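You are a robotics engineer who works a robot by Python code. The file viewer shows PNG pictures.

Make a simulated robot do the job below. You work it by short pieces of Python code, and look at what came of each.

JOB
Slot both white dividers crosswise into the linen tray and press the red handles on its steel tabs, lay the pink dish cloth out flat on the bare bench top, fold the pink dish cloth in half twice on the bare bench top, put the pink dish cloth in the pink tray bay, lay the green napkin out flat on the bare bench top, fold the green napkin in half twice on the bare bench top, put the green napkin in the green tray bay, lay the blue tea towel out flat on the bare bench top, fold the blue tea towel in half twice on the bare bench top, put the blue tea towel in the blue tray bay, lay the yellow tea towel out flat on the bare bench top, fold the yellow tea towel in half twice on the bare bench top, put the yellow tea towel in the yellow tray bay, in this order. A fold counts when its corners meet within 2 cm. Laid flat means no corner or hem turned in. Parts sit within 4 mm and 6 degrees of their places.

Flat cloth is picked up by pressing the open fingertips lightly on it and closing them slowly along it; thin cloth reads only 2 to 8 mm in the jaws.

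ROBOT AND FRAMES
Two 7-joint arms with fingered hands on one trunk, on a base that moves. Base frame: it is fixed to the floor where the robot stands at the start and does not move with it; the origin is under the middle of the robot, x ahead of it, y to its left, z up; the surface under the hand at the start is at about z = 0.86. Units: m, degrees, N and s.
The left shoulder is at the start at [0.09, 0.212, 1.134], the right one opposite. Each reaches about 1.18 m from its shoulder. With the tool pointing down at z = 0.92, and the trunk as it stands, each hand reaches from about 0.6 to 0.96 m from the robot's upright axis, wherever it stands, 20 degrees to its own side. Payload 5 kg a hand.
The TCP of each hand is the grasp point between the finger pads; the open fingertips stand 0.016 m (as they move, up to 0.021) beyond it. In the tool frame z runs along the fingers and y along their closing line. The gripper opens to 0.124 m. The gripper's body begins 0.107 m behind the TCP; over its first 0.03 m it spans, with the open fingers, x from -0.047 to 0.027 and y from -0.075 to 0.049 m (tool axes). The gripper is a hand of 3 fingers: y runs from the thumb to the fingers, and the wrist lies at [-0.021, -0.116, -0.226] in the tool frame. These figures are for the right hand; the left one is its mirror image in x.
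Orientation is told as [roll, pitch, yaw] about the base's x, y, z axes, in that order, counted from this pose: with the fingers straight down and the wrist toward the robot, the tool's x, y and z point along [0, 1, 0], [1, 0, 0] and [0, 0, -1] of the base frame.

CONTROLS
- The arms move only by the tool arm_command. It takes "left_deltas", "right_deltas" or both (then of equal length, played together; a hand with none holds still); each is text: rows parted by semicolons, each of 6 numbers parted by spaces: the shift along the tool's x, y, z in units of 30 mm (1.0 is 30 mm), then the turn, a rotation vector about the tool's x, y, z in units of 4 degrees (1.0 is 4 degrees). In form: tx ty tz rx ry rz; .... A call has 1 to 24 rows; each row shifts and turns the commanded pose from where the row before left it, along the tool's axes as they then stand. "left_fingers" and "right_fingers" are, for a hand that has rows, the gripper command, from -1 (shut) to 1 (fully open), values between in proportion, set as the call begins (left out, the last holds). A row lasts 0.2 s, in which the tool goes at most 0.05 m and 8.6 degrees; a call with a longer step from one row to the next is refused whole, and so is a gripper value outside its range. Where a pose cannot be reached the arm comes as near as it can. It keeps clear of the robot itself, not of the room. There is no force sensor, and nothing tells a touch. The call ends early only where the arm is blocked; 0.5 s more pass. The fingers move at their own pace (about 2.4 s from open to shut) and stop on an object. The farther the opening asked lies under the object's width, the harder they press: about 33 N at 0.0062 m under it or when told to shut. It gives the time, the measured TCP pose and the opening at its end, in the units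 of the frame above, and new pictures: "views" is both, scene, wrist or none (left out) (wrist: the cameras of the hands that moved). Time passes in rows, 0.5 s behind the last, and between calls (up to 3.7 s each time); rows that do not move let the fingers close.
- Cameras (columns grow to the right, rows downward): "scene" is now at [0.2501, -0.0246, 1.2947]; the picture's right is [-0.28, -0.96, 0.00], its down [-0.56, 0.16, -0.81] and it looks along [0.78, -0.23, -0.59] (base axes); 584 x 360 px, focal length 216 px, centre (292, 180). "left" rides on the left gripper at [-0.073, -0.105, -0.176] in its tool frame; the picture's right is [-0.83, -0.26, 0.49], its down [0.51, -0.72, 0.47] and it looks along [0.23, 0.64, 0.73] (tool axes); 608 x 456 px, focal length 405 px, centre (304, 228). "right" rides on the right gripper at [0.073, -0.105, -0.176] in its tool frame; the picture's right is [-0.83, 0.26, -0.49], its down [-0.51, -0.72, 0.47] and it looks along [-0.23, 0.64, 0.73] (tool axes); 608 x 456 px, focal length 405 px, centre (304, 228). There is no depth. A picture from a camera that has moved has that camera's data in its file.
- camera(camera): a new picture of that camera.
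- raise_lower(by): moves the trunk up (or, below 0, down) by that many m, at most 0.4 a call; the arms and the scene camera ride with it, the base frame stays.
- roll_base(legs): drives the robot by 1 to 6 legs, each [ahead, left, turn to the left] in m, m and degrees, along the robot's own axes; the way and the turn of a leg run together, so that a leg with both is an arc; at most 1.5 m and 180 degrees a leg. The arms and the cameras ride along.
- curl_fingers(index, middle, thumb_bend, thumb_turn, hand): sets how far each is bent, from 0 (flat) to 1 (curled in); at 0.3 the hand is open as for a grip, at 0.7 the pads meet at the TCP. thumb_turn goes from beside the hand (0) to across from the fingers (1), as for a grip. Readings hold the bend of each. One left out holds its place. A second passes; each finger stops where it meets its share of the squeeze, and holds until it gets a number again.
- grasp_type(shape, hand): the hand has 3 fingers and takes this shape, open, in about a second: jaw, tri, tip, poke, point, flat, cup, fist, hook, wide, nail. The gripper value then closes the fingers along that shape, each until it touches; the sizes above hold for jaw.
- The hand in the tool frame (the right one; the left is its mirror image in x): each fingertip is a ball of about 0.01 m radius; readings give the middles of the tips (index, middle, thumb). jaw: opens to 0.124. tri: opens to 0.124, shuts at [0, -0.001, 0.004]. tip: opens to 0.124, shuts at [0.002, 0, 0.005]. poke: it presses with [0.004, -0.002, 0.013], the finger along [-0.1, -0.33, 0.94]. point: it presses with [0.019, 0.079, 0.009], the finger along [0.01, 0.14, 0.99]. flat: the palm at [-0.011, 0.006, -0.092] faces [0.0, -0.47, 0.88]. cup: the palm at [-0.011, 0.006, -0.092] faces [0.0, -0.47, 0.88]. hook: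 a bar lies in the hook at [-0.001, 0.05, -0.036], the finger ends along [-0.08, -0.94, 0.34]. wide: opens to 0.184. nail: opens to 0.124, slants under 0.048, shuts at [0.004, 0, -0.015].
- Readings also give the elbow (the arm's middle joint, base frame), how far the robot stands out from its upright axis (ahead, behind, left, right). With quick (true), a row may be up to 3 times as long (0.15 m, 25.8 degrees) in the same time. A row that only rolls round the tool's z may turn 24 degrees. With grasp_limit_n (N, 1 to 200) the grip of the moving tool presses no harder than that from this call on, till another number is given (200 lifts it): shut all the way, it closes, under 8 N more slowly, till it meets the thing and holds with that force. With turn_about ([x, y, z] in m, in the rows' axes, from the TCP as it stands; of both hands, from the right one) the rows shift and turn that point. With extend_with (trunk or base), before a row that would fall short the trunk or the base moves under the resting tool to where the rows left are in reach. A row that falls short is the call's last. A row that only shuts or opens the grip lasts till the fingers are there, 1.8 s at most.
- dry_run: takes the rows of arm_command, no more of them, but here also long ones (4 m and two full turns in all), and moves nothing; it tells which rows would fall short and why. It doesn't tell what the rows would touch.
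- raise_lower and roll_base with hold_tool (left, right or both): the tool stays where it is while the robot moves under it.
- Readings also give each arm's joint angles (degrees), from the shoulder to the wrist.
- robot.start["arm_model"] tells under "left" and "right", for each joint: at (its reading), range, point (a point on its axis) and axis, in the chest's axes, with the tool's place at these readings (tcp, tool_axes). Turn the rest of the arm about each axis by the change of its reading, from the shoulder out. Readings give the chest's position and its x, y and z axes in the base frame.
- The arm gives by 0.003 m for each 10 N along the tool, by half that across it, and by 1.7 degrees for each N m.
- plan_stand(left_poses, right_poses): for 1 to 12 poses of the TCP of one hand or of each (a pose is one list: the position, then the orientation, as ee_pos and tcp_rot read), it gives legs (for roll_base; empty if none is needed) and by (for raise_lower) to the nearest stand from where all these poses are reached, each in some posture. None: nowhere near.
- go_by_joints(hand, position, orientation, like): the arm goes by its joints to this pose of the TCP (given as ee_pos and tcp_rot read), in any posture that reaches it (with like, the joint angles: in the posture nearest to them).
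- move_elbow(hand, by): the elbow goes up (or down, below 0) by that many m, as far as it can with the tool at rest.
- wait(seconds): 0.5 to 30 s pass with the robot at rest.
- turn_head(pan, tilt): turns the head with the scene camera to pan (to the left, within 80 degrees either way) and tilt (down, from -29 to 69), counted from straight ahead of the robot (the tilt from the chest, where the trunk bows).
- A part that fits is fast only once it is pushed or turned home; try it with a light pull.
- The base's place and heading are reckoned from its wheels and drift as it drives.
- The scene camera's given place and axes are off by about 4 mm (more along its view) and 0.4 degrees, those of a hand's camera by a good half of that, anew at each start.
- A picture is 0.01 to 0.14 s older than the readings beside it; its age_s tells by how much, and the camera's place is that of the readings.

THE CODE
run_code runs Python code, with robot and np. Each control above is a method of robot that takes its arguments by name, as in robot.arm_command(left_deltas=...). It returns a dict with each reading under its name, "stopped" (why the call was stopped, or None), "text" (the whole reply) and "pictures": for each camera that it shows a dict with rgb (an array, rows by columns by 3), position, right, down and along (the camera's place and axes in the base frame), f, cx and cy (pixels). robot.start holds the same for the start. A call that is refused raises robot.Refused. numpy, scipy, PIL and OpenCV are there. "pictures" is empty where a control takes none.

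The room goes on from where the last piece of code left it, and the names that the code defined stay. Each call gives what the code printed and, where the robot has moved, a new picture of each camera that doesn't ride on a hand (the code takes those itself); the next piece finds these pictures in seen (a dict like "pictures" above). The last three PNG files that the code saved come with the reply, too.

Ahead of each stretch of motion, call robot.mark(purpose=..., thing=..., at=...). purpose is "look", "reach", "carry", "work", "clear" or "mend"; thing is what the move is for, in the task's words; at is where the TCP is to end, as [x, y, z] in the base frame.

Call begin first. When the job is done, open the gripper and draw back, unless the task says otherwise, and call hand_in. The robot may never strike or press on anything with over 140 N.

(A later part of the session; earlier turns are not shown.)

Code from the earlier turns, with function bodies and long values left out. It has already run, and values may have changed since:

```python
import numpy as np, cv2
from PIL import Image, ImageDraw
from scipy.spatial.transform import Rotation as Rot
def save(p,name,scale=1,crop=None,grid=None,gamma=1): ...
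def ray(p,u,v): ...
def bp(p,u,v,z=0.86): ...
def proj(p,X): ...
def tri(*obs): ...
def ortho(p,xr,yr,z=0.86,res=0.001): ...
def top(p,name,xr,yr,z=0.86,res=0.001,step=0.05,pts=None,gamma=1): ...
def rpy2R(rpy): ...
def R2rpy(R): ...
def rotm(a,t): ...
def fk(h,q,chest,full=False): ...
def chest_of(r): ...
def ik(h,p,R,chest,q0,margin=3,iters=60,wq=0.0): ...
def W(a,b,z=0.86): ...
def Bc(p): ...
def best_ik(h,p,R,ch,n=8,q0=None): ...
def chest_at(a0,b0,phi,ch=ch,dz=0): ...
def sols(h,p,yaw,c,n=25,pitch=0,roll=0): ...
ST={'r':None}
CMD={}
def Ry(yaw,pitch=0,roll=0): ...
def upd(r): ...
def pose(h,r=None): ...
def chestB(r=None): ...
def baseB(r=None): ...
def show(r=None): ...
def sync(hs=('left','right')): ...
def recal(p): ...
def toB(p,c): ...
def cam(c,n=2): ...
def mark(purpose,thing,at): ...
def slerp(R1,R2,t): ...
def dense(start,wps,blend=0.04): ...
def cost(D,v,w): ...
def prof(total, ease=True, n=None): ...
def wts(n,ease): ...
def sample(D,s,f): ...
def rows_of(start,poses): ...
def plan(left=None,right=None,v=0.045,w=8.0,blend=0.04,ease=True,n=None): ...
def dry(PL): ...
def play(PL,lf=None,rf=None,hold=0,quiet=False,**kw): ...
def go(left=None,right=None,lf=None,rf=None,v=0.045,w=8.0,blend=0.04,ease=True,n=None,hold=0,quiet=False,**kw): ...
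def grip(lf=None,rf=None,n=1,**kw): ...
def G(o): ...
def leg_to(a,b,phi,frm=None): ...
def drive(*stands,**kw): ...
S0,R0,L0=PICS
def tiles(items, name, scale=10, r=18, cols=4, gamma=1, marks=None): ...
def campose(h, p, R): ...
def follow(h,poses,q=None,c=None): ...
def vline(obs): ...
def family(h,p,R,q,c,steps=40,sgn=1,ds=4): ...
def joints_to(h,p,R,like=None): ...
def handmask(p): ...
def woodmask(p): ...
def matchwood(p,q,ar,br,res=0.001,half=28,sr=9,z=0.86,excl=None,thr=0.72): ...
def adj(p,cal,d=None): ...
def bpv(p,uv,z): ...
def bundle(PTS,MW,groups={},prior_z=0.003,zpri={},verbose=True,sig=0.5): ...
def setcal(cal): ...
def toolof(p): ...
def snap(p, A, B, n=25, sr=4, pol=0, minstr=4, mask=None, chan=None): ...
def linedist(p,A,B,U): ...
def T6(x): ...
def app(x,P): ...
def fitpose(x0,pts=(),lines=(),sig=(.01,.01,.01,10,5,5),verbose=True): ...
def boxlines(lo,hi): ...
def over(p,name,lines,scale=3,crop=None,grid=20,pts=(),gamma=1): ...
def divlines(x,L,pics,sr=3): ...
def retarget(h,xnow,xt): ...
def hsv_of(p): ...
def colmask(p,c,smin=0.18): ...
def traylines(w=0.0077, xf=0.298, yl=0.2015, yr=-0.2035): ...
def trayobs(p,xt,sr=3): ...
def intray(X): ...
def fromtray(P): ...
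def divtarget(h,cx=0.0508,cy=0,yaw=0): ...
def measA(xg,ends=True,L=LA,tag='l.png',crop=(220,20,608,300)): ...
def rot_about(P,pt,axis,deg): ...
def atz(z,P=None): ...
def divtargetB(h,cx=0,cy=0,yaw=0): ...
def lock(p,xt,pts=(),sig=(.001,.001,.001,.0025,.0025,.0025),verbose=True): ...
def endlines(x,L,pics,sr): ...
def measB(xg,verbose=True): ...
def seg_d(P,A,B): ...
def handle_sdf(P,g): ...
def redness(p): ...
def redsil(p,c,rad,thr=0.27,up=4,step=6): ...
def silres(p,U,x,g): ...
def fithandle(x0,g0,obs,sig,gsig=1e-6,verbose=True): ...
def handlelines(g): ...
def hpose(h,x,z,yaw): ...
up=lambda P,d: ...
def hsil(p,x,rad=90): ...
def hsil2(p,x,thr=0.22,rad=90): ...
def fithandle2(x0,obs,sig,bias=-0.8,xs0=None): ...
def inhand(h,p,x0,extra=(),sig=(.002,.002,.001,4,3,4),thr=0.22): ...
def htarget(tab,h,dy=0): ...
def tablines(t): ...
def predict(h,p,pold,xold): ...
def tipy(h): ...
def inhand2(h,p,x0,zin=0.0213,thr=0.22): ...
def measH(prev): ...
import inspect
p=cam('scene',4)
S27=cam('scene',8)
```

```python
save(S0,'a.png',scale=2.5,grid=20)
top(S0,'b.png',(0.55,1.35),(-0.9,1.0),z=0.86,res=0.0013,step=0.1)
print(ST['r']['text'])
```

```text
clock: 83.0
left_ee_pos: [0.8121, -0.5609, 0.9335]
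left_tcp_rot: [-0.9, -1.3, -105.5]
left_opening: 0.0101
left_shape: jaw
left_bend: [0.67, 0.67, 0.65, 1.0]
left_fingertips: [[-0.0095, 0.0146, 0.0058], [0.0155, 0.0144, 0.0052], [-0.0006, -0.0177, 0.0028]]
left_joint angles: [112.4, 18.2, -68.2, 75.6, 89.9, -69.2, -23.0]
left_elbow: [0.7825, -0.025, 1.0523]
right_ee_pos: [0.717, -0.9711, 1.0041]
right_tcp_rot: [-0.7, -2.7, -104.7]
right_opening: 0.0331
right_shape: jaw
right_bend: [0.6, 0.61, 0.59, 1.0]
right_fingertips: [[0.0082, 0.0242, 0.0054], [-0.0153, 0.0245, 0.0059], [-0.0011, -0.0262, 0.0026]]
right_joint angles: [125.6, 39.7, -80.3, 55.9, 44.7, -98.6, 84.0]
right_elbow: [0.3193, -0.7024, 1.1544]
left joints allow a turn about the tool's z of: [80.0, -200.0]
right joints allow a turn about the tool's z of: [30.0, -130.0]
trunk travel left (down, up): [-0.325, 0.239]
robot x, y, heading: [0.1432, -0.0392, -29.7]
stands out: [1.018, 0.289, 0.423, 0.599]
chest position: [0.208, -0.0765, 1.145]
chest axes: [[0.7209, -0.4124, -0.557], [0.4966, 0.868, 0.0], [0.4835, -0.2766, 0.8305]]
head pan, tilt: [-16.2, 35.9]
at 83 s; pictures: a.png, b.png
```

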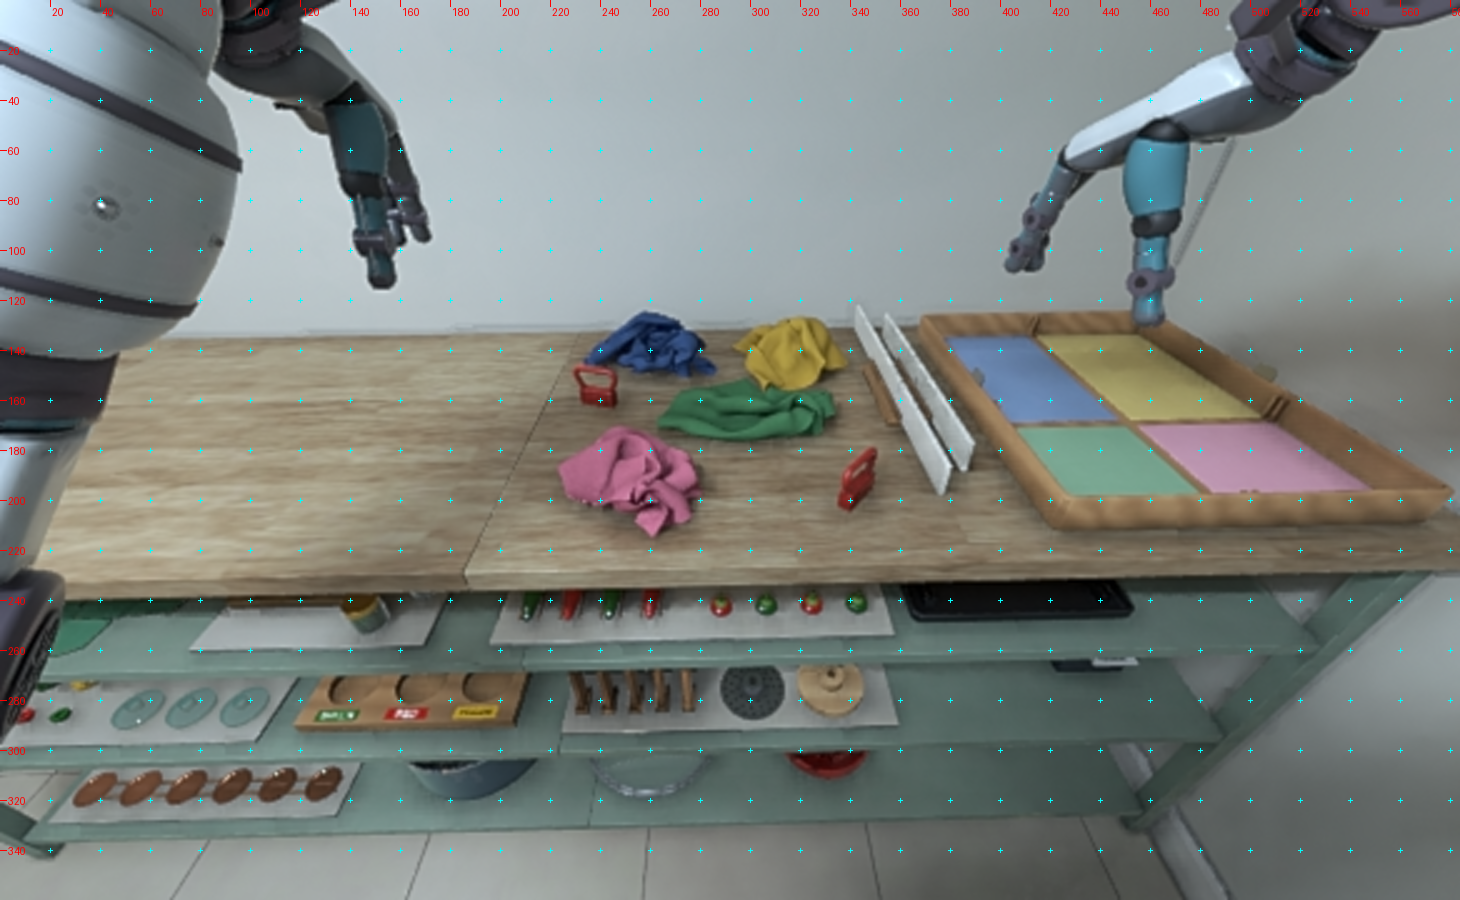

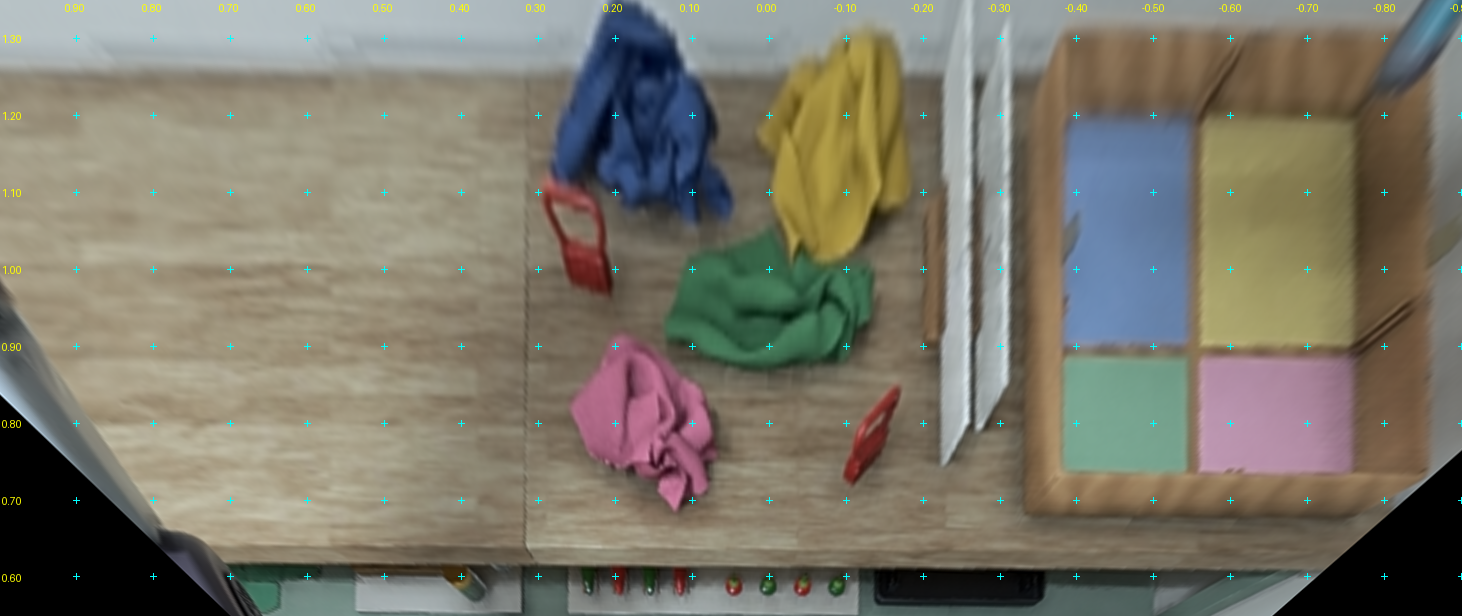

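```python
def Rz(d): 
    return Rot.from_euler('z',d,degrees=True).as_matrix()
def rebase(P,frm,to):
    """pose P (bench) at stand frm -> same base-relative pose at stand to"""
    p,R=P; Q=Rz(to[2]-frm[2]); d=np.array(p,float)-[frm[0],frm[1],0]
    return (Q@d+[to[0],to[1],0],Q@R)
print(baseB(), CMD)
SW=(0.10,0.42,0.0)
now=tuple(baseB())
Lw=(np.array([0.77,0.42,1.05]),Ry(-55)); Rw=(np.array([0.71,0.05,1.05]),Ry(25))
Ln=rebase(Lw,SW,now); Rn=rebase(Rw,SW,now)
print(Ln[0],R2rpy(Ln[1]),Rn[0],R2rpy(Rn[1]))
def path(P0,Ps,n=6):
    out=[]; 
    for P1 in Ps:
        for s in np.linspace(0,1,n+1)[1:]:
            out.append((P0[0]*(1-s)+P1[0]*s, (Rot.from_matrix(P0[1])*Rot.from_rotvec(s*(Rot.from_matrix(P0[1]).inv()*Rot.from_matrix(P1[1])).as_rotvec())).as_matrix()))
        P0=P1
    return out
def chk(h,Ps,P0=None,q=None,c=None,n=4):
    ps=path(P0 or CMD[h],Ps,n); o=follow(h,ps,q,c)
    for (p,R),(qq,e,el) in zip(ps,o): print(h,np.round(p,3),np.round(R2rpy(R)),'q',np.round(qq),'e',np.round(e,3),'elb',np.round(el,2))
    return o[-1][0]
qL=chk('left',[atz(1.02,CMD['left']),Ln])
qR=chk('right',[(np.array([0.92,-0.68,1.05]),Ry(-85)),Rn])
```

```text
[  0.1485  -0.0008 -14.7   ] {'left': (array([ 0.9299, -0.3316,  0.9365]), array([[ 0.9998, -0.0092, -0.0158],
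       [-0.0096, -0.9997, -0.0242],
       [-0.0156,  0.0243, -0.9996]])), 'right': (array([ 0.941 , -0.7512,  1.005 ]), array([[ 0.9999,  0.0033, -0.0103],
       [ 0.0028, -0.9987, -0.0512],
       [-0.0104,  0.0512, -0.9986]]))}
[ 0.7965 -0.1708  1.05  ] [  0.    0.  -69.7] [ 0.6446 -0.5135  1.05  ] [ 0.   0.  10.3]
left [ 0.93  -0.332  0.957] [ -1.  -1. -91.] q [114.  18. -68.  75.  91. -70. -22.] e 0.0 elb [0.77 0.17 1.07]
left [ 0.93  -0.332  0.978] [ -1.  -1. -91.] q [115.  18. -67.  75.  91. -72. -22.] e 0.0 elb [0.77 0.17 1.08]
left [ 0.93  -0.332  0.999] [ -1.  -1. -91.] q [117.  17. -67.  74.  92. -73. -22.] e 0.0 elb [0.77 0.17 1.09]
left [ 0.93  -0.332  1.02 ] [ -1.  -1. -91.] q [118.  17. -66.  74.  93. -74. -21.] e 0.0 elb [0.77 0.17 1.1 ]
left [ 0.897 -0.291  1.027] [ -1.  -1. -85.] q [118.  24. -67.  86.  90. -73. -10.] e 0.0 elb [0.77 0.22 1.1 ]
left [ 0.863 -0.251  1.035] [ -1.  -1. -80.] q [118.  30. -67.  97.  87. -73.   0.] e 0.0 elb [0.76 0.27 1.1 ]
left [ 0.83  -0.211  1.042] [ -0.  -0. -75.] q [119.  35. -67. 106.  85. -74.  10.] e 0.0 elb [0.75 0.32 1.11]
left [ 0.797 -0.171  1.05 ] [  0.   0. -70.] q [119.  40. -66. 115.  84. -76.  19.] e 0.0 elb [0.74 0.36 1.12]
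right [ 0.936 -0.733  1.016] [ -0.  -2. -89.] q [ 126.   41.  -80.   61.   46. -101.   85.] e 0.0 elb [ 0.48 -0.61  1.15]
right [ 0.931 -0.716  1.028] [ -0.  -1. -87.] q [ 126.   42.  -79.   64.   47. -103.   85.] e 0.0 elb [ 0.47 -0.61  1.16]
right [ 0.925 -0.698  1.039] [ -0.  -1. -86.] q [ 127.   43.  -78.   67.   48. -104.   86.] e 0.0 elb [ 0.47 -0.61  1.16]
right [ 0.92 -0.68  1.05] [  0.   0. -85.] q [ 127.   44.  -78.   70.   49. -106.   86.] e 0.0 elb [ 0.46 -0.62  1.16]
right [ 0.851 -0.638  1.05 ] [  0.   0. -61.] q [126.  56. -75.  93.  55. -99.  75.] e 0.0 elb [ 0.37 -0.67  1.15]
right [ 0.782 -0.597  1.05 ] [  0.   0. -37.] q [124.  67. -72. 107.  63. -89.  59.] e 0.0 elb [ 0.28 -0.7   1.14]
right [ 0.713 -0.555  1.05 ] [  0.   0. -14.] q [122.  77. -70. 117.  75. -78.  39.] e 0.0 elb [ 0.2  -0.71  1.14]
right [ 0.645 -0.513  1.05 ] [ 0.  0. 10.] q [122.  84. -68. 123.  91. -71.  16.] e 0.0 elb [ 0.14 -0.71  1.14]
at 83 s; pictures: none, as the robot has not moved
```

```python
Lw=(np.array([0.76,0.41,1.05]),Ry(-72)); Rw=(np.array([0.72,0.10,1.06]),Ry(15))
Ln=rebase(Lw,SW,now); Rn=rebase(Rw,SW,now)
print(Ln[0],Rn[0])
mark('clear','red handle',atz(1.02,CMD['left'])[0])
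go(left=[atz(0.934,CMD['left'])],lf=G(0.036),hold=2,grasp_limit_n=20)
print(ST['r']['left_opening'])
```

```text
[ 0.7843 -0.178   1.05  ] [ 0.667  -0.4677  1.06  ]
t 84.9 stopped: None base [  0.1485  -0.0008 -14.7   ] chest z 1.1438
  left [ 0.9285 -0.3326  0.9326] [ -0.8  -1.3 -90.5] open 0.0359 elb [0.77 0.17 1.05] q [112  18 -68  75  90 -69 -23] err [-1.4 -1.  -1.4]
  right [ 0.9439 -0.7523  1.0042] [ -0.7  -2.9 -89.7] open 0.0329 elb [ 0.49 -0.6   1.15] q [126  40 -80  56  45 -99  84] err [ 2.8 -1.1 -0.8]
0.0359
at 85 s; pictures: scene
```

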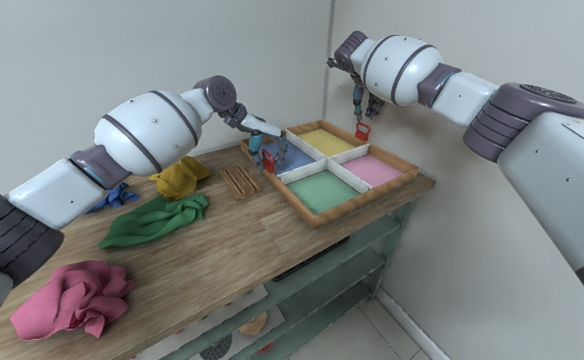

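```python
mark('clear','red handle',Ln[0])
PL=plan(left=[atz(1.03,CMD['left']),Ln],right=[(np.array([0.925,-0.69,1.05]),Ry(-85)),Rn],v=0.04,w=8,blend=0.025)
print(dry(PL))
play(PL)
if ST['r']['stopped'] is None:
    mark('reach','pink dish cloth',Rw[0])
    drive(SW)
```

```text
{'stopped': None, 'text': 'every row is in reach\nleft fingertips at the last pose, as now bent (base frame): [[0.696, -0.4, 1.044], [0.719, -0.405, 1.044], [0.716, -0.346, 1.045]]\nright fingertips at the last pose, as now bent (base frame): [[0.55, -0.623, 1.055], [0.544, -0.646, 1.055], [0.498, -0.619, 1.058]]', 'every row is in reach': '', 'left fingertips at the last pose, as now bent (base frame)': [[0.696, -0.4, 1.044], [0.719, -0.405, 1.044], [0.716, -0.346, 1.045]], 'right fingertips at the last pose, as now bent (base frame)': [[0.55, -0.623, 1.055], [0.544, -0.646, 1.055], [0.498, -0.619, 1.058]], 'pictures': {}}
t 88.0 stopped: None base [  0.1485  -0.0008 -14.7   ] chest z 1.1438
  left [ 0.782  -0.1756  1.0497] [  0.2  -0.2 -86.6] open 0.0359 elb [0.74 0.34 1.1 ] q [117  39 -64 112  93 -76   0] err [-2.3  2.4 -0.3]
  right [ 0.6695 -0.4674  1.0609] [-0.1 -0.3  0.5] open 0.0327 elb [ 0.19 -0.71  1.15] q [124  78 -69 127  82 -76  35] err [2.5 0.3 0.9]
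t 91.9 stopped: None base [ 0.0994  0.4013 -0.2   ] chest z 1.1434
  left [0.7578 0.3934 1.0493] [ -0.1  -0.1 -71.9] open 0.0359 elb [0.58 0.89 1.1 ] q [117  39 -64 111  93 -76   0] err [0. 0. 0.]
  right [0.7213 0.0814 1.0604] [ 0.   0.1 15.1] open 0.0327 elb [ 0.32 -0.27  1.15] q [124  78 -69 126  82 -76  35] err [0. 0. 0.]
at 92 s; pictures: scene
```

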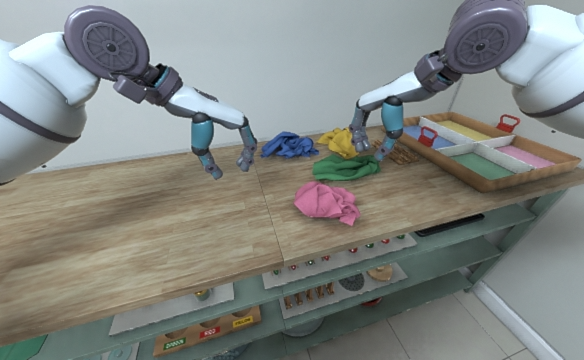

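```python
S28=cam('scene',6); L28=cam('left',4); R28=cam('right',4)
save(L28,'a.png',scale=2,grid=40)
save(R28,'b.png',scale=2,grid=40)
save(S28,'c.png',scale=10,crop=(280,165,375,235),grid=10)
```

```text
at 92 s; pictures: a.png, b.png, c.png
```

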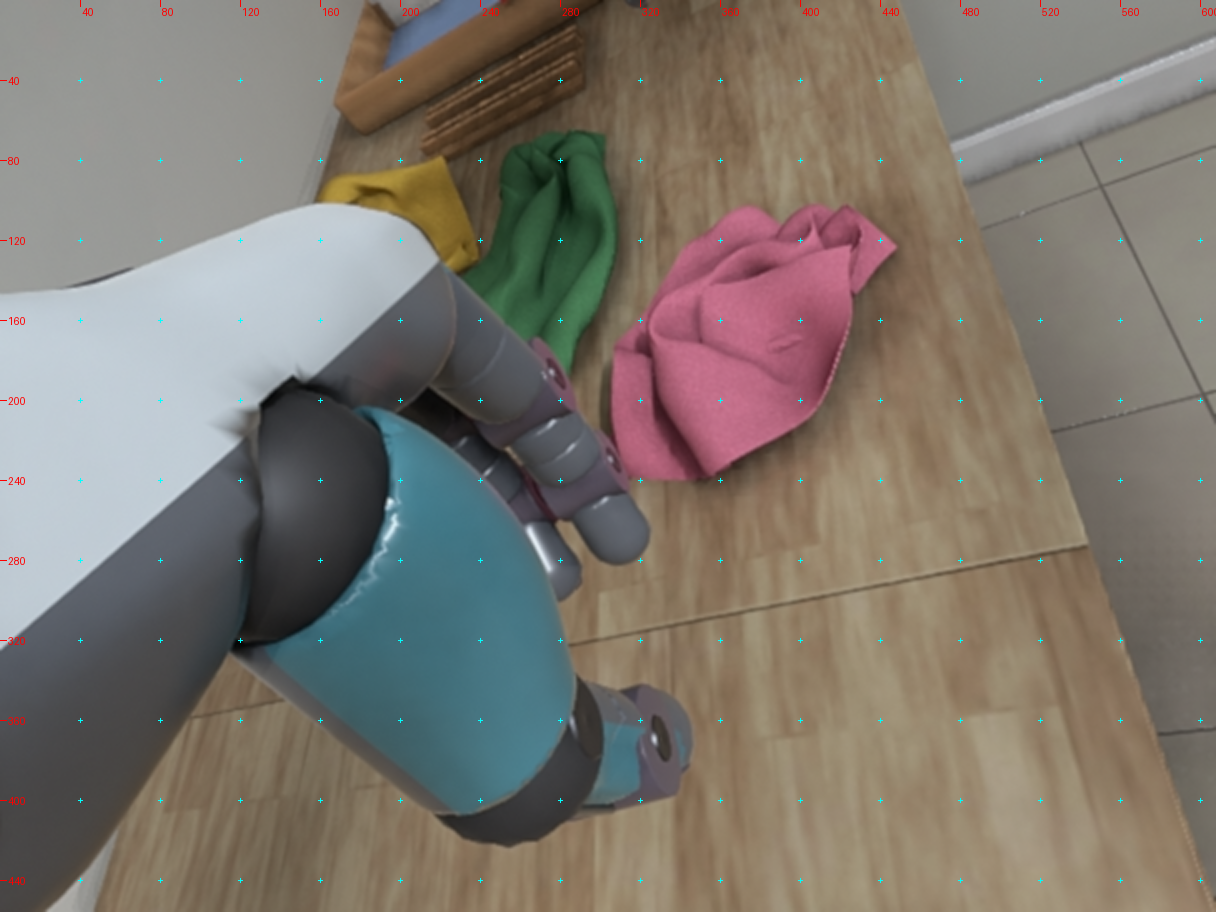

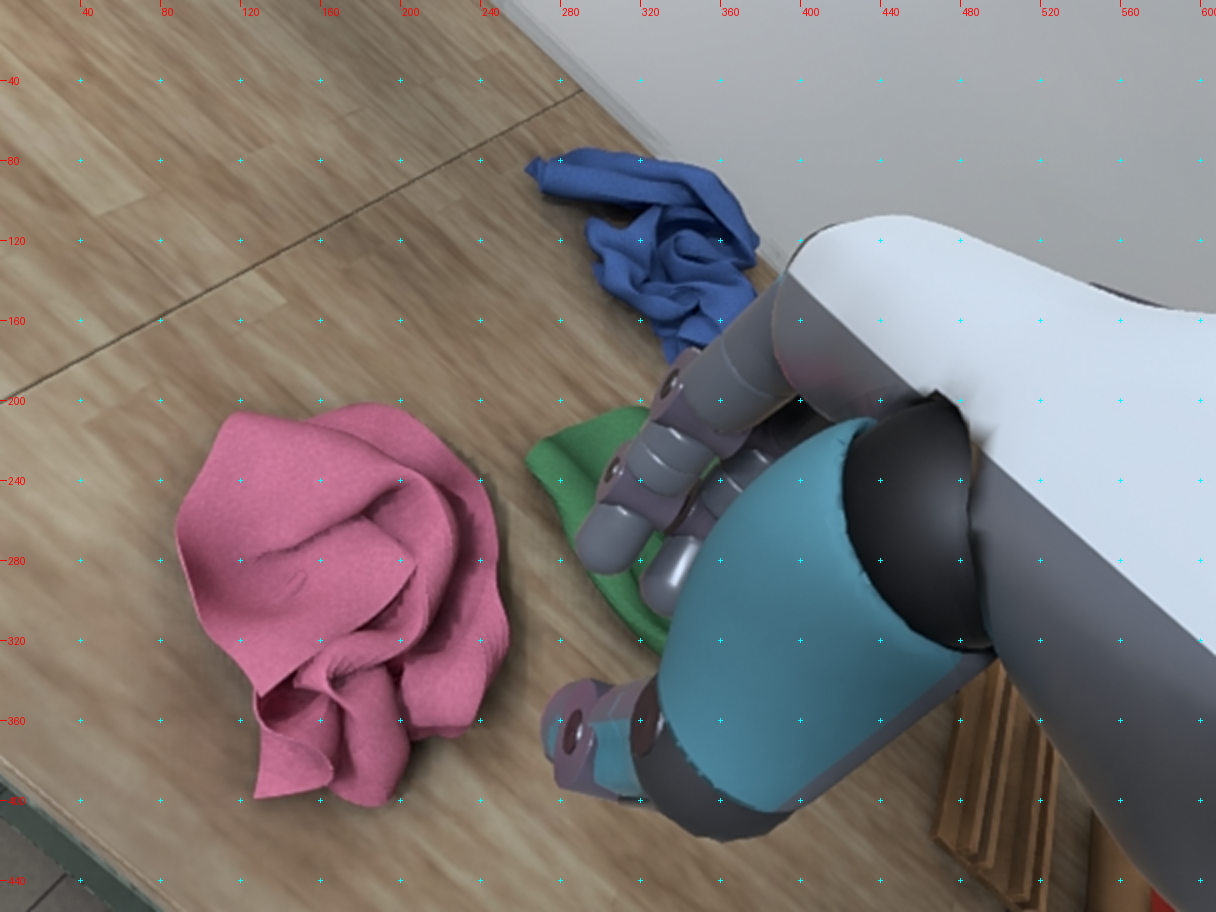

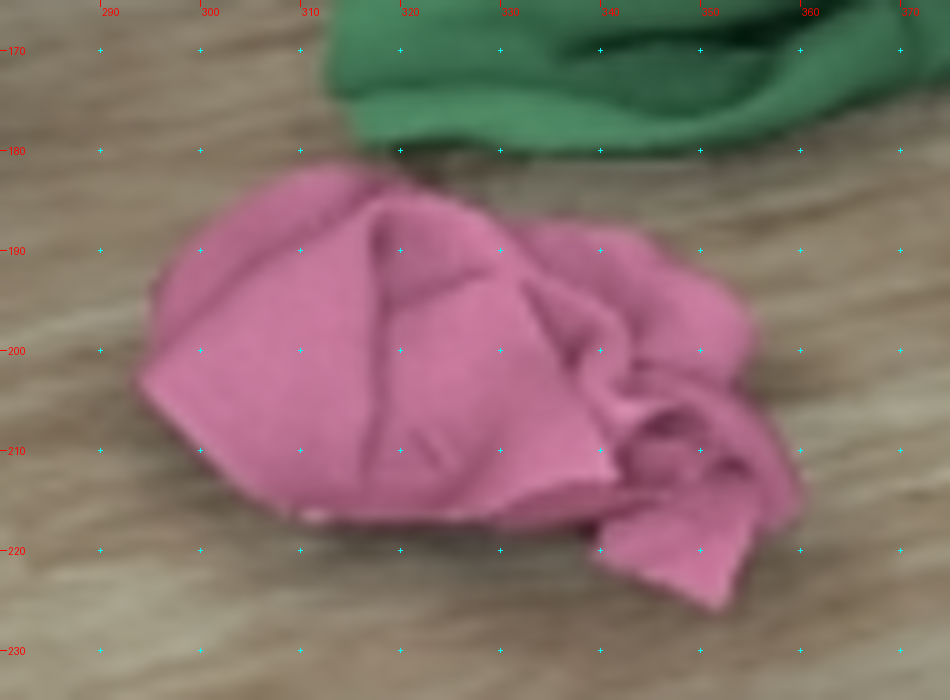

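```python
L28=cam('left',8); R28=cam('right',8)
save(L28,'a.png',scale=7,crop=(295,90,460,250),grid=20,gamma=0.9)
save(R28,'b.png',scale=5.5,crop=(75,190,265,415),grid=20,gamma=0.9)
for nm,ob in dict(top=[(L28,425,125),(R28,130,347),(S28,342,213)],near=[(L28,448,123),(R28,127,399),(S28,352,226)]).items():
    print(nm,tri(*ob))
```

```text
top (array([0.6979, 0.1442, 0.8985]), [array([-0.1, -1.1]), array([0.7, 0.3]), array([-0.5,  0.3])])
near (array([0.6776, 0.1192, 0.8631]), [array([-0.1, -0.5]), array([ 0.3, -0.6]), array([-0.1,  0.3])])
at 92 s; pictures: a.png, b.png
```

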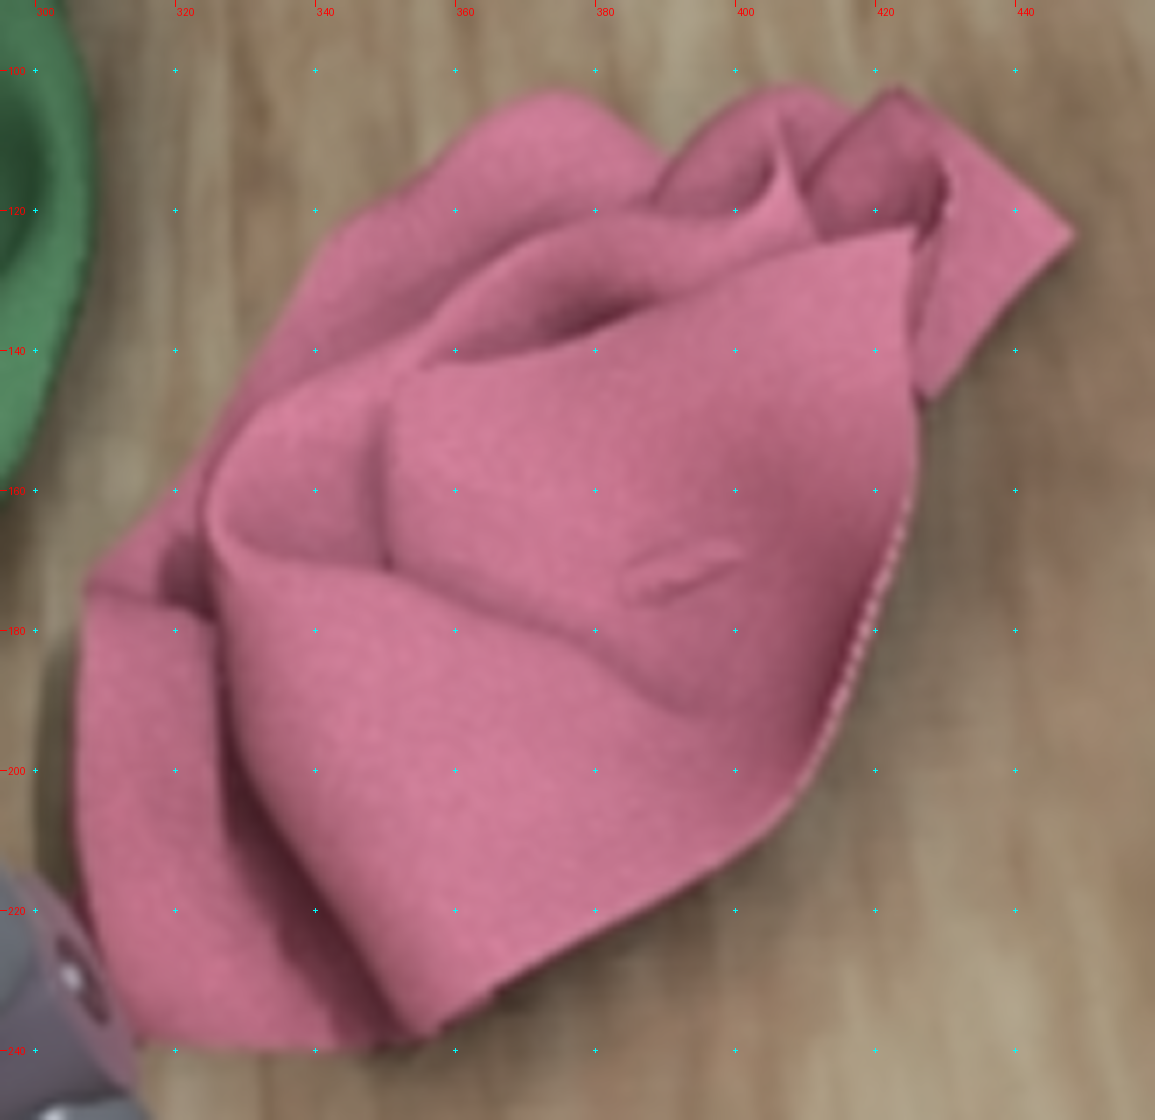

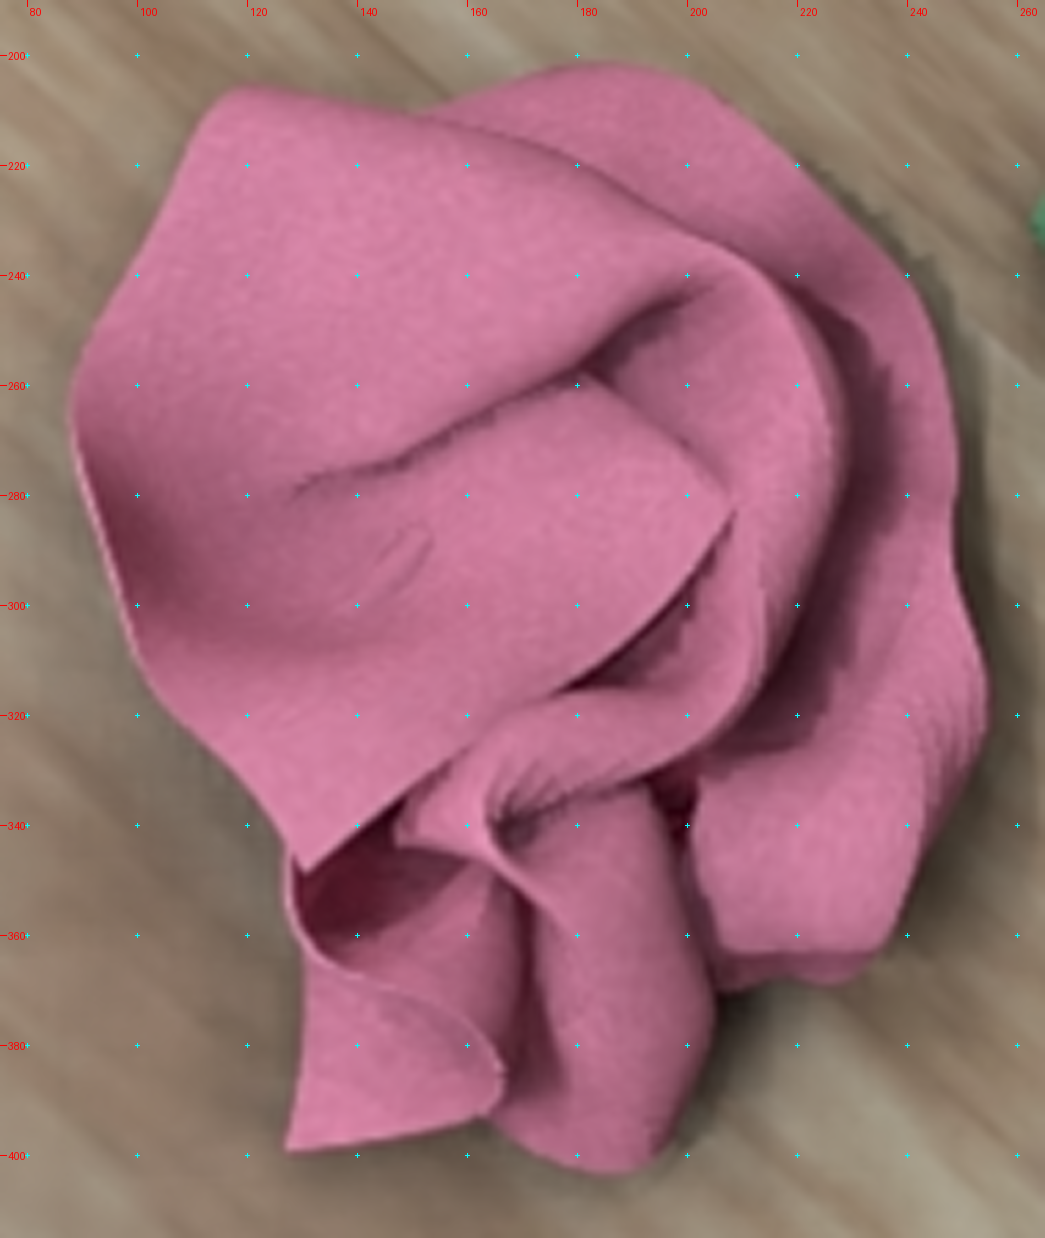

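```python
def resamp(pl,n=200):
    pl=np.array(pl,float); s=np.r_[0,np.cumsum(np.linalg.norm(np.diff(pl,axis=0),axis=1))]
    t_=np.linspace(0,s[-1],n); return np.c_[np.interp(t_,s,pl[:,0]),np.interp(t_,s,pl[:,1])]
def curvetri(pa,A,others,zr=(0.858,0.95)):
    """for each px on A in picture pa: depth whose projection is nearest to the curves in the other pictures"""
    out=[]
    oc=[(p_,resamp(c_)) for p_,c_ in others]
    for u,v in A:
        best=None
        for z in np.arange(zr[0],zr[1],0.0005):
            X_=bp(pa,u,v,z); e=0
            for p_,c_ in oc:
                uv=np.array(proj(p_,X_)).ravel()[:2]
                e+=(np.min(np.linalg.norm(c_-uv,axis=1))*np.linalg.norm(X_-p_['position'])/p_['f'])**2
            if best is None or e<best[0]: best=(e,X_)
        out.append(best[1]); print((u,v),np.round(best[1],3),round(1000*best[0]**.5,1))
    return np.array(out)
print('hem1')
h1=curvetri(R28,[(130,349),(120,331),(103,314),(96,290),(88,264),(100,235),(116,207)],[(L28,[(425,123),(425,140),(426,158),(420,178),(409,203),(385,220),(355,237)]),(S28,[(342,213),(335,214),(327,216.5),(309,216.5),(301,210),(293.5,203)]),(S27,[(68,329),(62,329),(48,337),(35,340),(20,340),(10,319)])])
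print('hem2')
h2=curvetri(R28,[(148,335),(175,316),(195,300),(208,283)],[(L28,[(425,123),(410,125),(390,133),(375,139),(355,143)]),(S28,[(342,213),(338,204),(332,193)])])
print('near loop')
h3=curvetri(R28,[(145,397),(163,392),(167,385),(155,374),(137,366),(129,358),(127,348)],[(L28,[(448,123),(435,112),(423,102),(428,109),(431,117),(428,130),(425,140)]),(S27,[(97,339),(102,328),(104,318),(98,315),(90,317),(78,328),(66,330)])])
print(tri((L28,428,148),(S28,339,220.5),(S27,85,332)))
```

```text
hem1
(130, 349) [0.695 0.143 0.905] 14.5
(120, 331) [0.702 0.159 0.896] 1.9
(103, 314) [0.705 0.179 0.891] 1.1
(96, 290) [0.72  0.199 0.878] 4.1
(88, 264) [0.732 0.222 0.876] 4.0
(100, 235) [0.754 0.233 0.886] 9.9
(116, 207) [0.783 0.245 0.888] 15.7
hem2
(148, 335) [0.712 0.141 0.901] 0.2
(175, 316) [0.74  0.136 0.897] 1.3
(195, 300) [0.763 0.133 0.895] 1.4
(208, 283) [0.78  0.135 0.902] 5.4
near loop
(145, 397) [0.683 0.11  0.881] 7.8
(163, 392) [0.69  0.103 0.893] 9.1
(167, 385) [0.696 0.104 0.895] 10.7
(155, 374) [0.693 0.117 0.904] 2.2
(137, 366) [0.69  0.131 0.902] 1.4
(129, 358) [0.692 0.139 0.896] 0.3
(127, 348) [0.699 0.146 0.888] 0.5
(array([0.7036, 0.1453, 0.8641]), [array([ 0.3, -1.3]), array([-0.5,  0.7]), array([ 0.4, -1.1])])
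at 92 s; pictures: none, as the robot has not moved
```

```python
print(tri((L28,423,102),(R28,166,387),(S28,355,214)))
print(tri((L28,406,107),(R28,172,352)), tri((L28,408,104),(R28,187,402),(S28,360,214)))
gR=(np.array([0.694,0.116,0.892]),Ry(10))
mark('reach','pink dish cloth',gR[0])
PL=plan(left=[(np.array([0.735,0.35,1.0]),Ry(-65))],right=[atz(0.95,gR)],v=0.035)
print(dry(PL)['text'][:60])
play(PL,rf=G(0.028))
R29=cam('right',6); L29=cam('left',6); S29=cam('scene',4)
def tipsat(P,h='right',o=0.028):
    s=1 if h=='right' else -1
    return [P[0]+P[1]@np.array(x) for x in ([s*0.008,0.01+o/2,0.005],[-s*0.016,0.01+o/2,0.005],[0,-0.011-o/2,0.003])]
over(R29,'a.png',[],scale=4,crop=(130,190,400,430),pts=tipsat(gR))
over(L29,'b.png',[],scale=4,crop=(270,40,530,290),pts=tipsat(gR))
```

```text
(array([0.6956, 0.1032, 0.8886]), [array([0.8, 1.4]), array([-0.4,  0. ]), array([ 0.5, -0.6])])
(array([0.7125, 0.1183, 0.9069]), [array([-0.1, -0. ]), array([-0.2,  0.1])]) (array([0.7086, 0.0784, 0.8696]), [array([6.4, 0.7]), array([ 5.9, -4.4]), array([-0.1, -0.8])])
every row is in reach
left fingertips at the last pose, as n
t 94.1 stopped: None base [ 0.0995  0.4009 -0.2   ] chest z 1.1433
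  left [0.7325 0.3485 0.9978] [  0.2   0.  -65.1] open 0.0359 elb [0.6  0.87 1.08] q [115  36 -67 117  82 -73  14] err [-2.5 -1.5 -2.2]
  right [0.6922 0.1149 0.9502] [-0.1  0.2 10.2] open 0.0291 elb [ 0.31 -0.27  1.12] q [114  79 -73 136  67 -72  50] err [-1.8 -1.1  0.2]
Traceback (most recent call last):
  File "code85", line 12, in <module>
    over(R29,'a.png',[],scale=4,crop=(130,190,400,430),pts=tipsat(gR))
    ~~~~^^^^^^^^^^^^^^^^^^^^^^^^^^^^^^^^^^^^^^^^^^^^^^^^^^^^^^^^^^^^^^
ValueError: operands could not be broadcast together with shapes (3,) (2,)
at 94 s; pictures: scene, a.png
```

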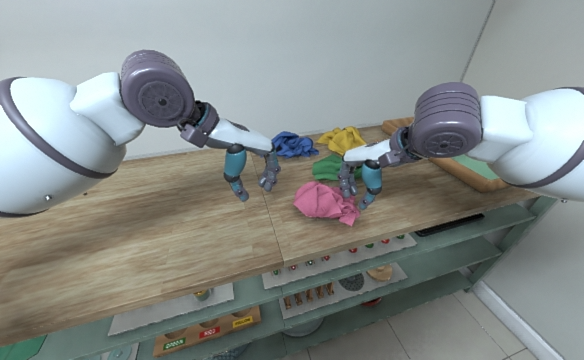

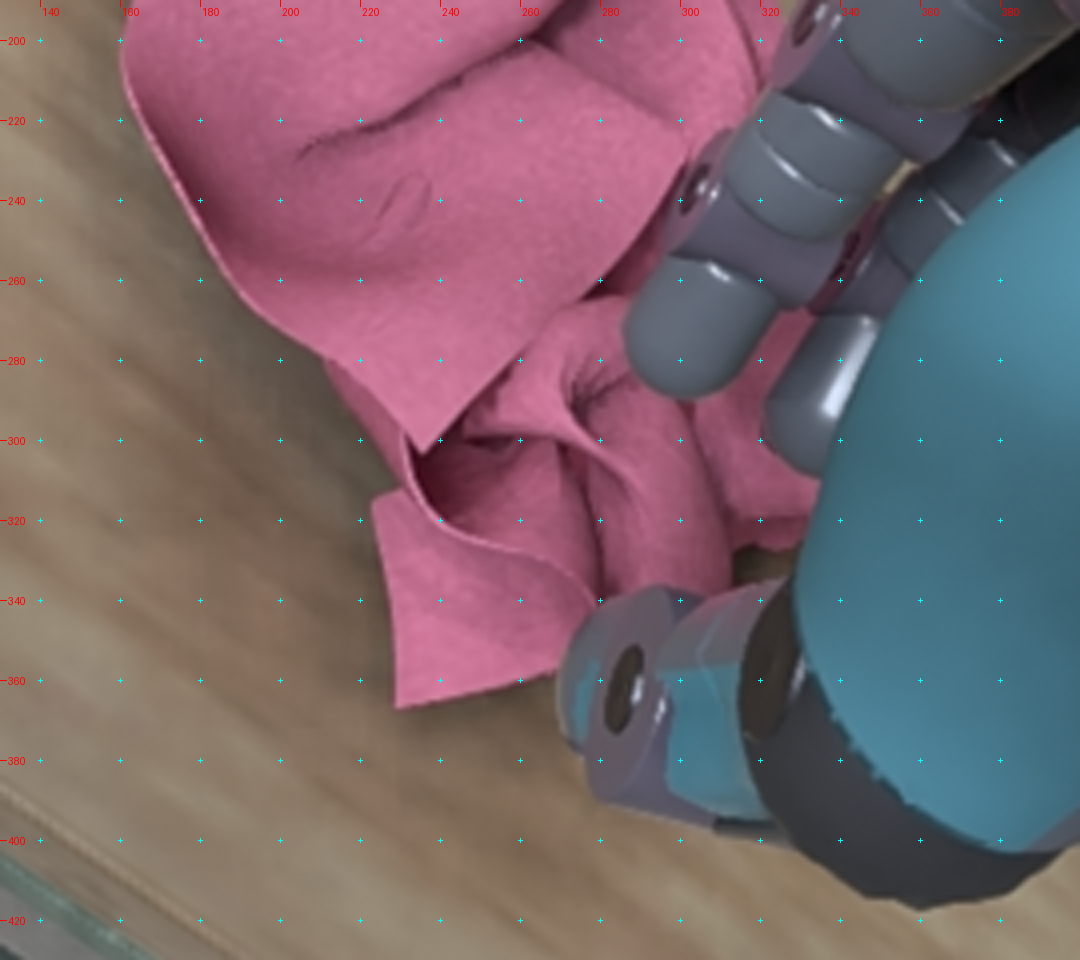

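```python
from PIL import ImageFont
def draw(p,name,scale=3,crop=None,balls=(),lines=(),grid=20,gamma=1,ret=False):
    im=p['rgb']; H_,W_=im.shape[:2]
    x0,y0,x1,y1=crop or (0,0,W_,H_)
    im=(255*(np.asarray(im,float)/255)**gamma).clip(0,255).astype(np.uint8)
    I=Image.fromarray(im).crop((x0,y0,x1,y1)).resize((int((x1-x0)*scale),int((y1-y0)*scale)),Image.BICUBIC)
    d=ImageDraw.Draw(I)
    f=lambda u,v:((u-x0)*scale,(v-y0)*scale)
    if grid:
        for u in range(-(-x0//grid)*grid,x1,grid):
            d.text((f(u,0)[0]+2,1),str(u),fill=(255,255,0))
            for v in range(-(-y0//grid)*grid,y1,grid):
                a_,b_=f(u,v); d.line([a_-2,b_,a_+2,b_],fill=(0,255,255)); d.line([a_,b_-2,a_,b_+2],fill=(0,255,255))
        for v in range(-(-y0//grid)*grid,y1,grid): d.text((1,f(0,v)[1]-5),str(v),fill=(255,255,0))
    for B_ in balls:
        r_=0.01
        if len(B_)==4: r_=B_[3]
        X_=np.array(B_[:3],float); uv=np.array(proj(p,X_)).ravel()[:2]; dep=(X_-p['position'])@p['along']
        if dep<=0.01: continue
        a_,b_=f(*uv); rr=r_*p['f']/dep*scale
        d.ellipse([a_-rr,b_-rr,a_+rr,b_+rr],outline=(255,255,255))
    for ln_ in lines:
        d.line([f(*np.array(proj(p,np.array(x,float))).ravel()[:2]) for x in ln_],fill=(255,255,0))
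    if ret: return I
    I.save(name)
# pixel convention check against save()
print(proj(R29,np.array([0.6776,0.1192,0.8631])),proj(R29,np.array([0.6979,0.1442,0.8985])),proj(R29,np.array([0.7125,0.1183,0.9069])))
gR=(np.array([0.688,0.115,0.886]),Ry(10))
draw(R29,'a.png',5,(190,240,360,400),balls=tipsat(gR,o=0.014))
draw(L29,'b.png',7,(380,80,520,220),balls=tipsat(gR,o=0.014))
draw(S29,'c.png',12,(310,170,385,235),balls=tipsat(gR,o=0.014),grid=10)
```

```text
[227.6744 365.9273] [233.2594 302.0016] [282.1008 305.13  ]
at 94 s; pictures: a.png, b.png, c.png
```

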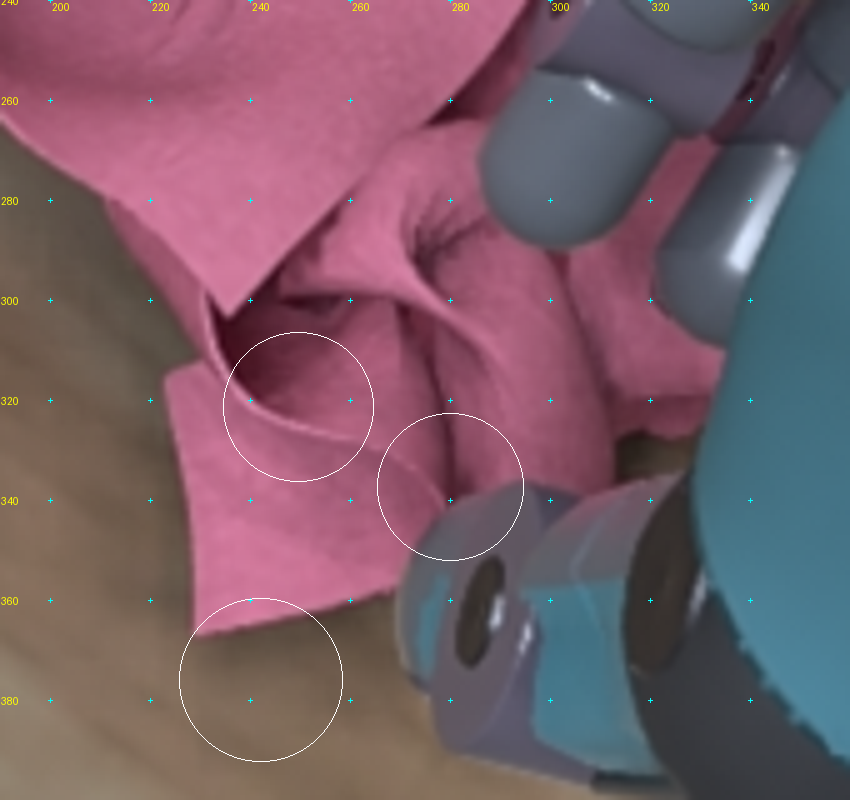

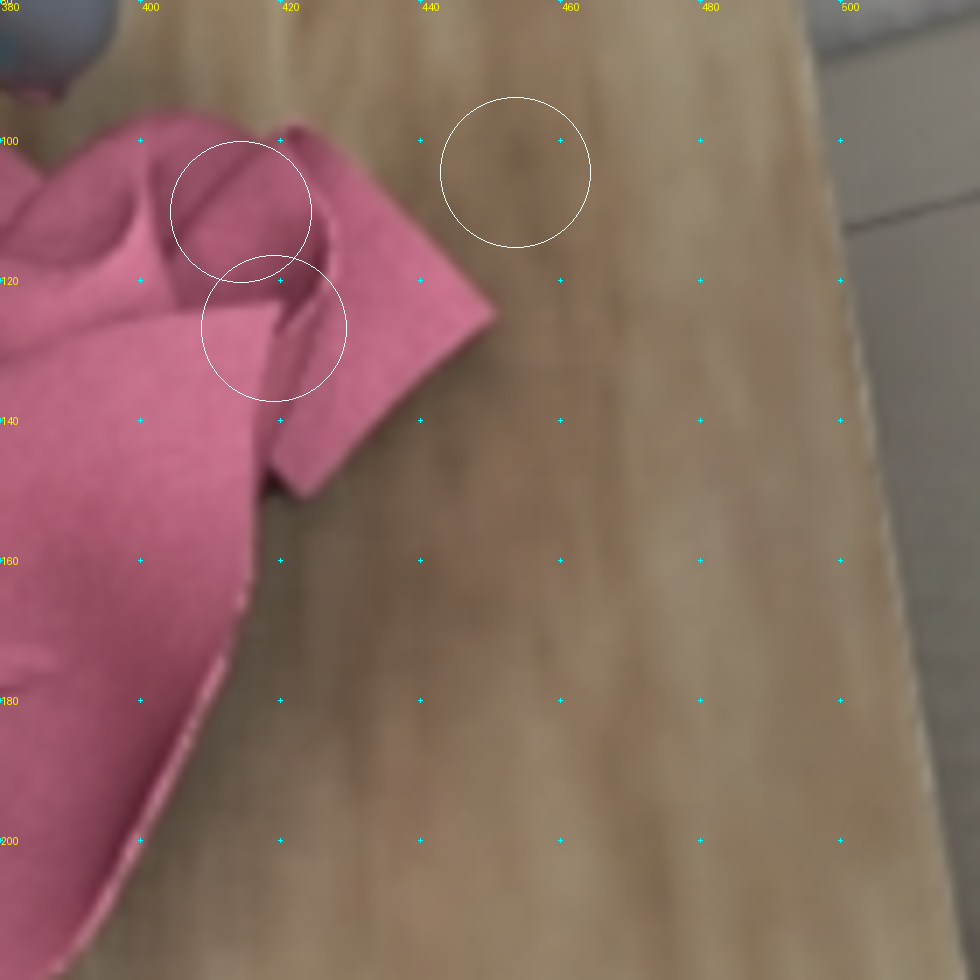

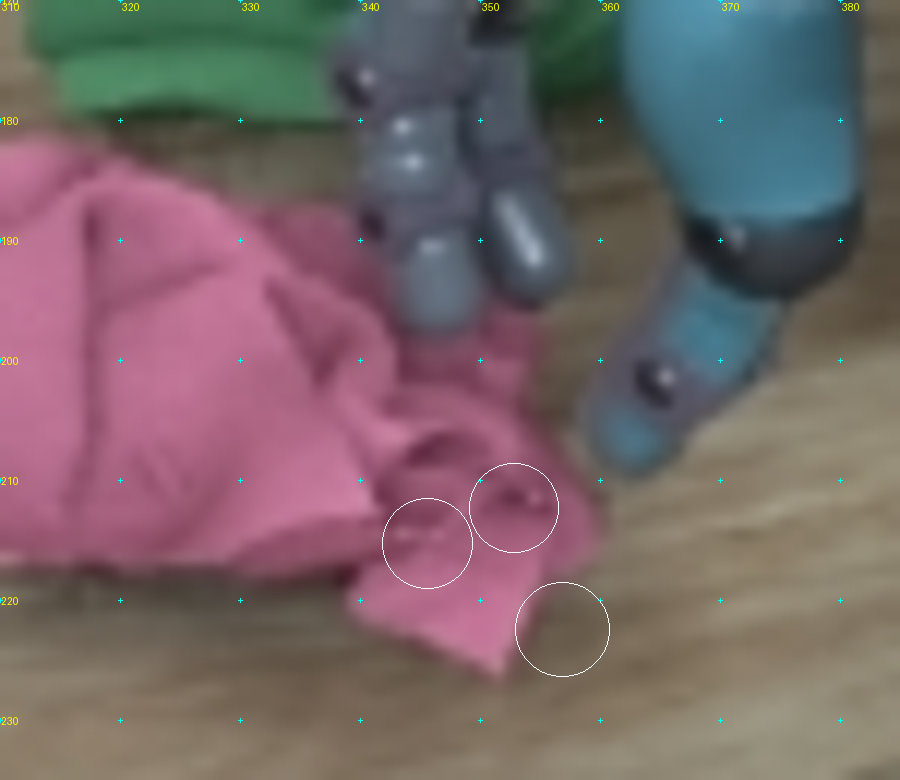

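```python
gR=(np.array([0.688,0.1155,0.882]),Ry(10))
mark('reach','pink dish cloth',gR[0])
go(right=[gR],rf=G(0.018),v=0.02)
R30=cam('right',3); L30=cam('left',3)
draw(R30,'a.png',4,(160,190,400,420)); draw(L30,'b.png',5,(340,50,520,230))
```

```text
t 95.5 stopped: None base [ 0.0995  0.4009 -0.2   ] chest z 1.1433
  left [0.7324 0.3484 0.9979] [  0.2   0.  -65.1] open 0.0359 elb [0.6  0.87 1.08] q [115  36 -67 117  82 -73  14] err [-2.6 -1.6 -2.1]
  right [0.687  0.1166 0.8812] [-0.1  0.2 10.2] open 0.0154 elb [ 0.31 -0.28  1.11] q [110  80 -79 137  58 -66  53] err [-1.   1.1 -0.8]
at 96 s; pictures: scene, a.png, b.png
```

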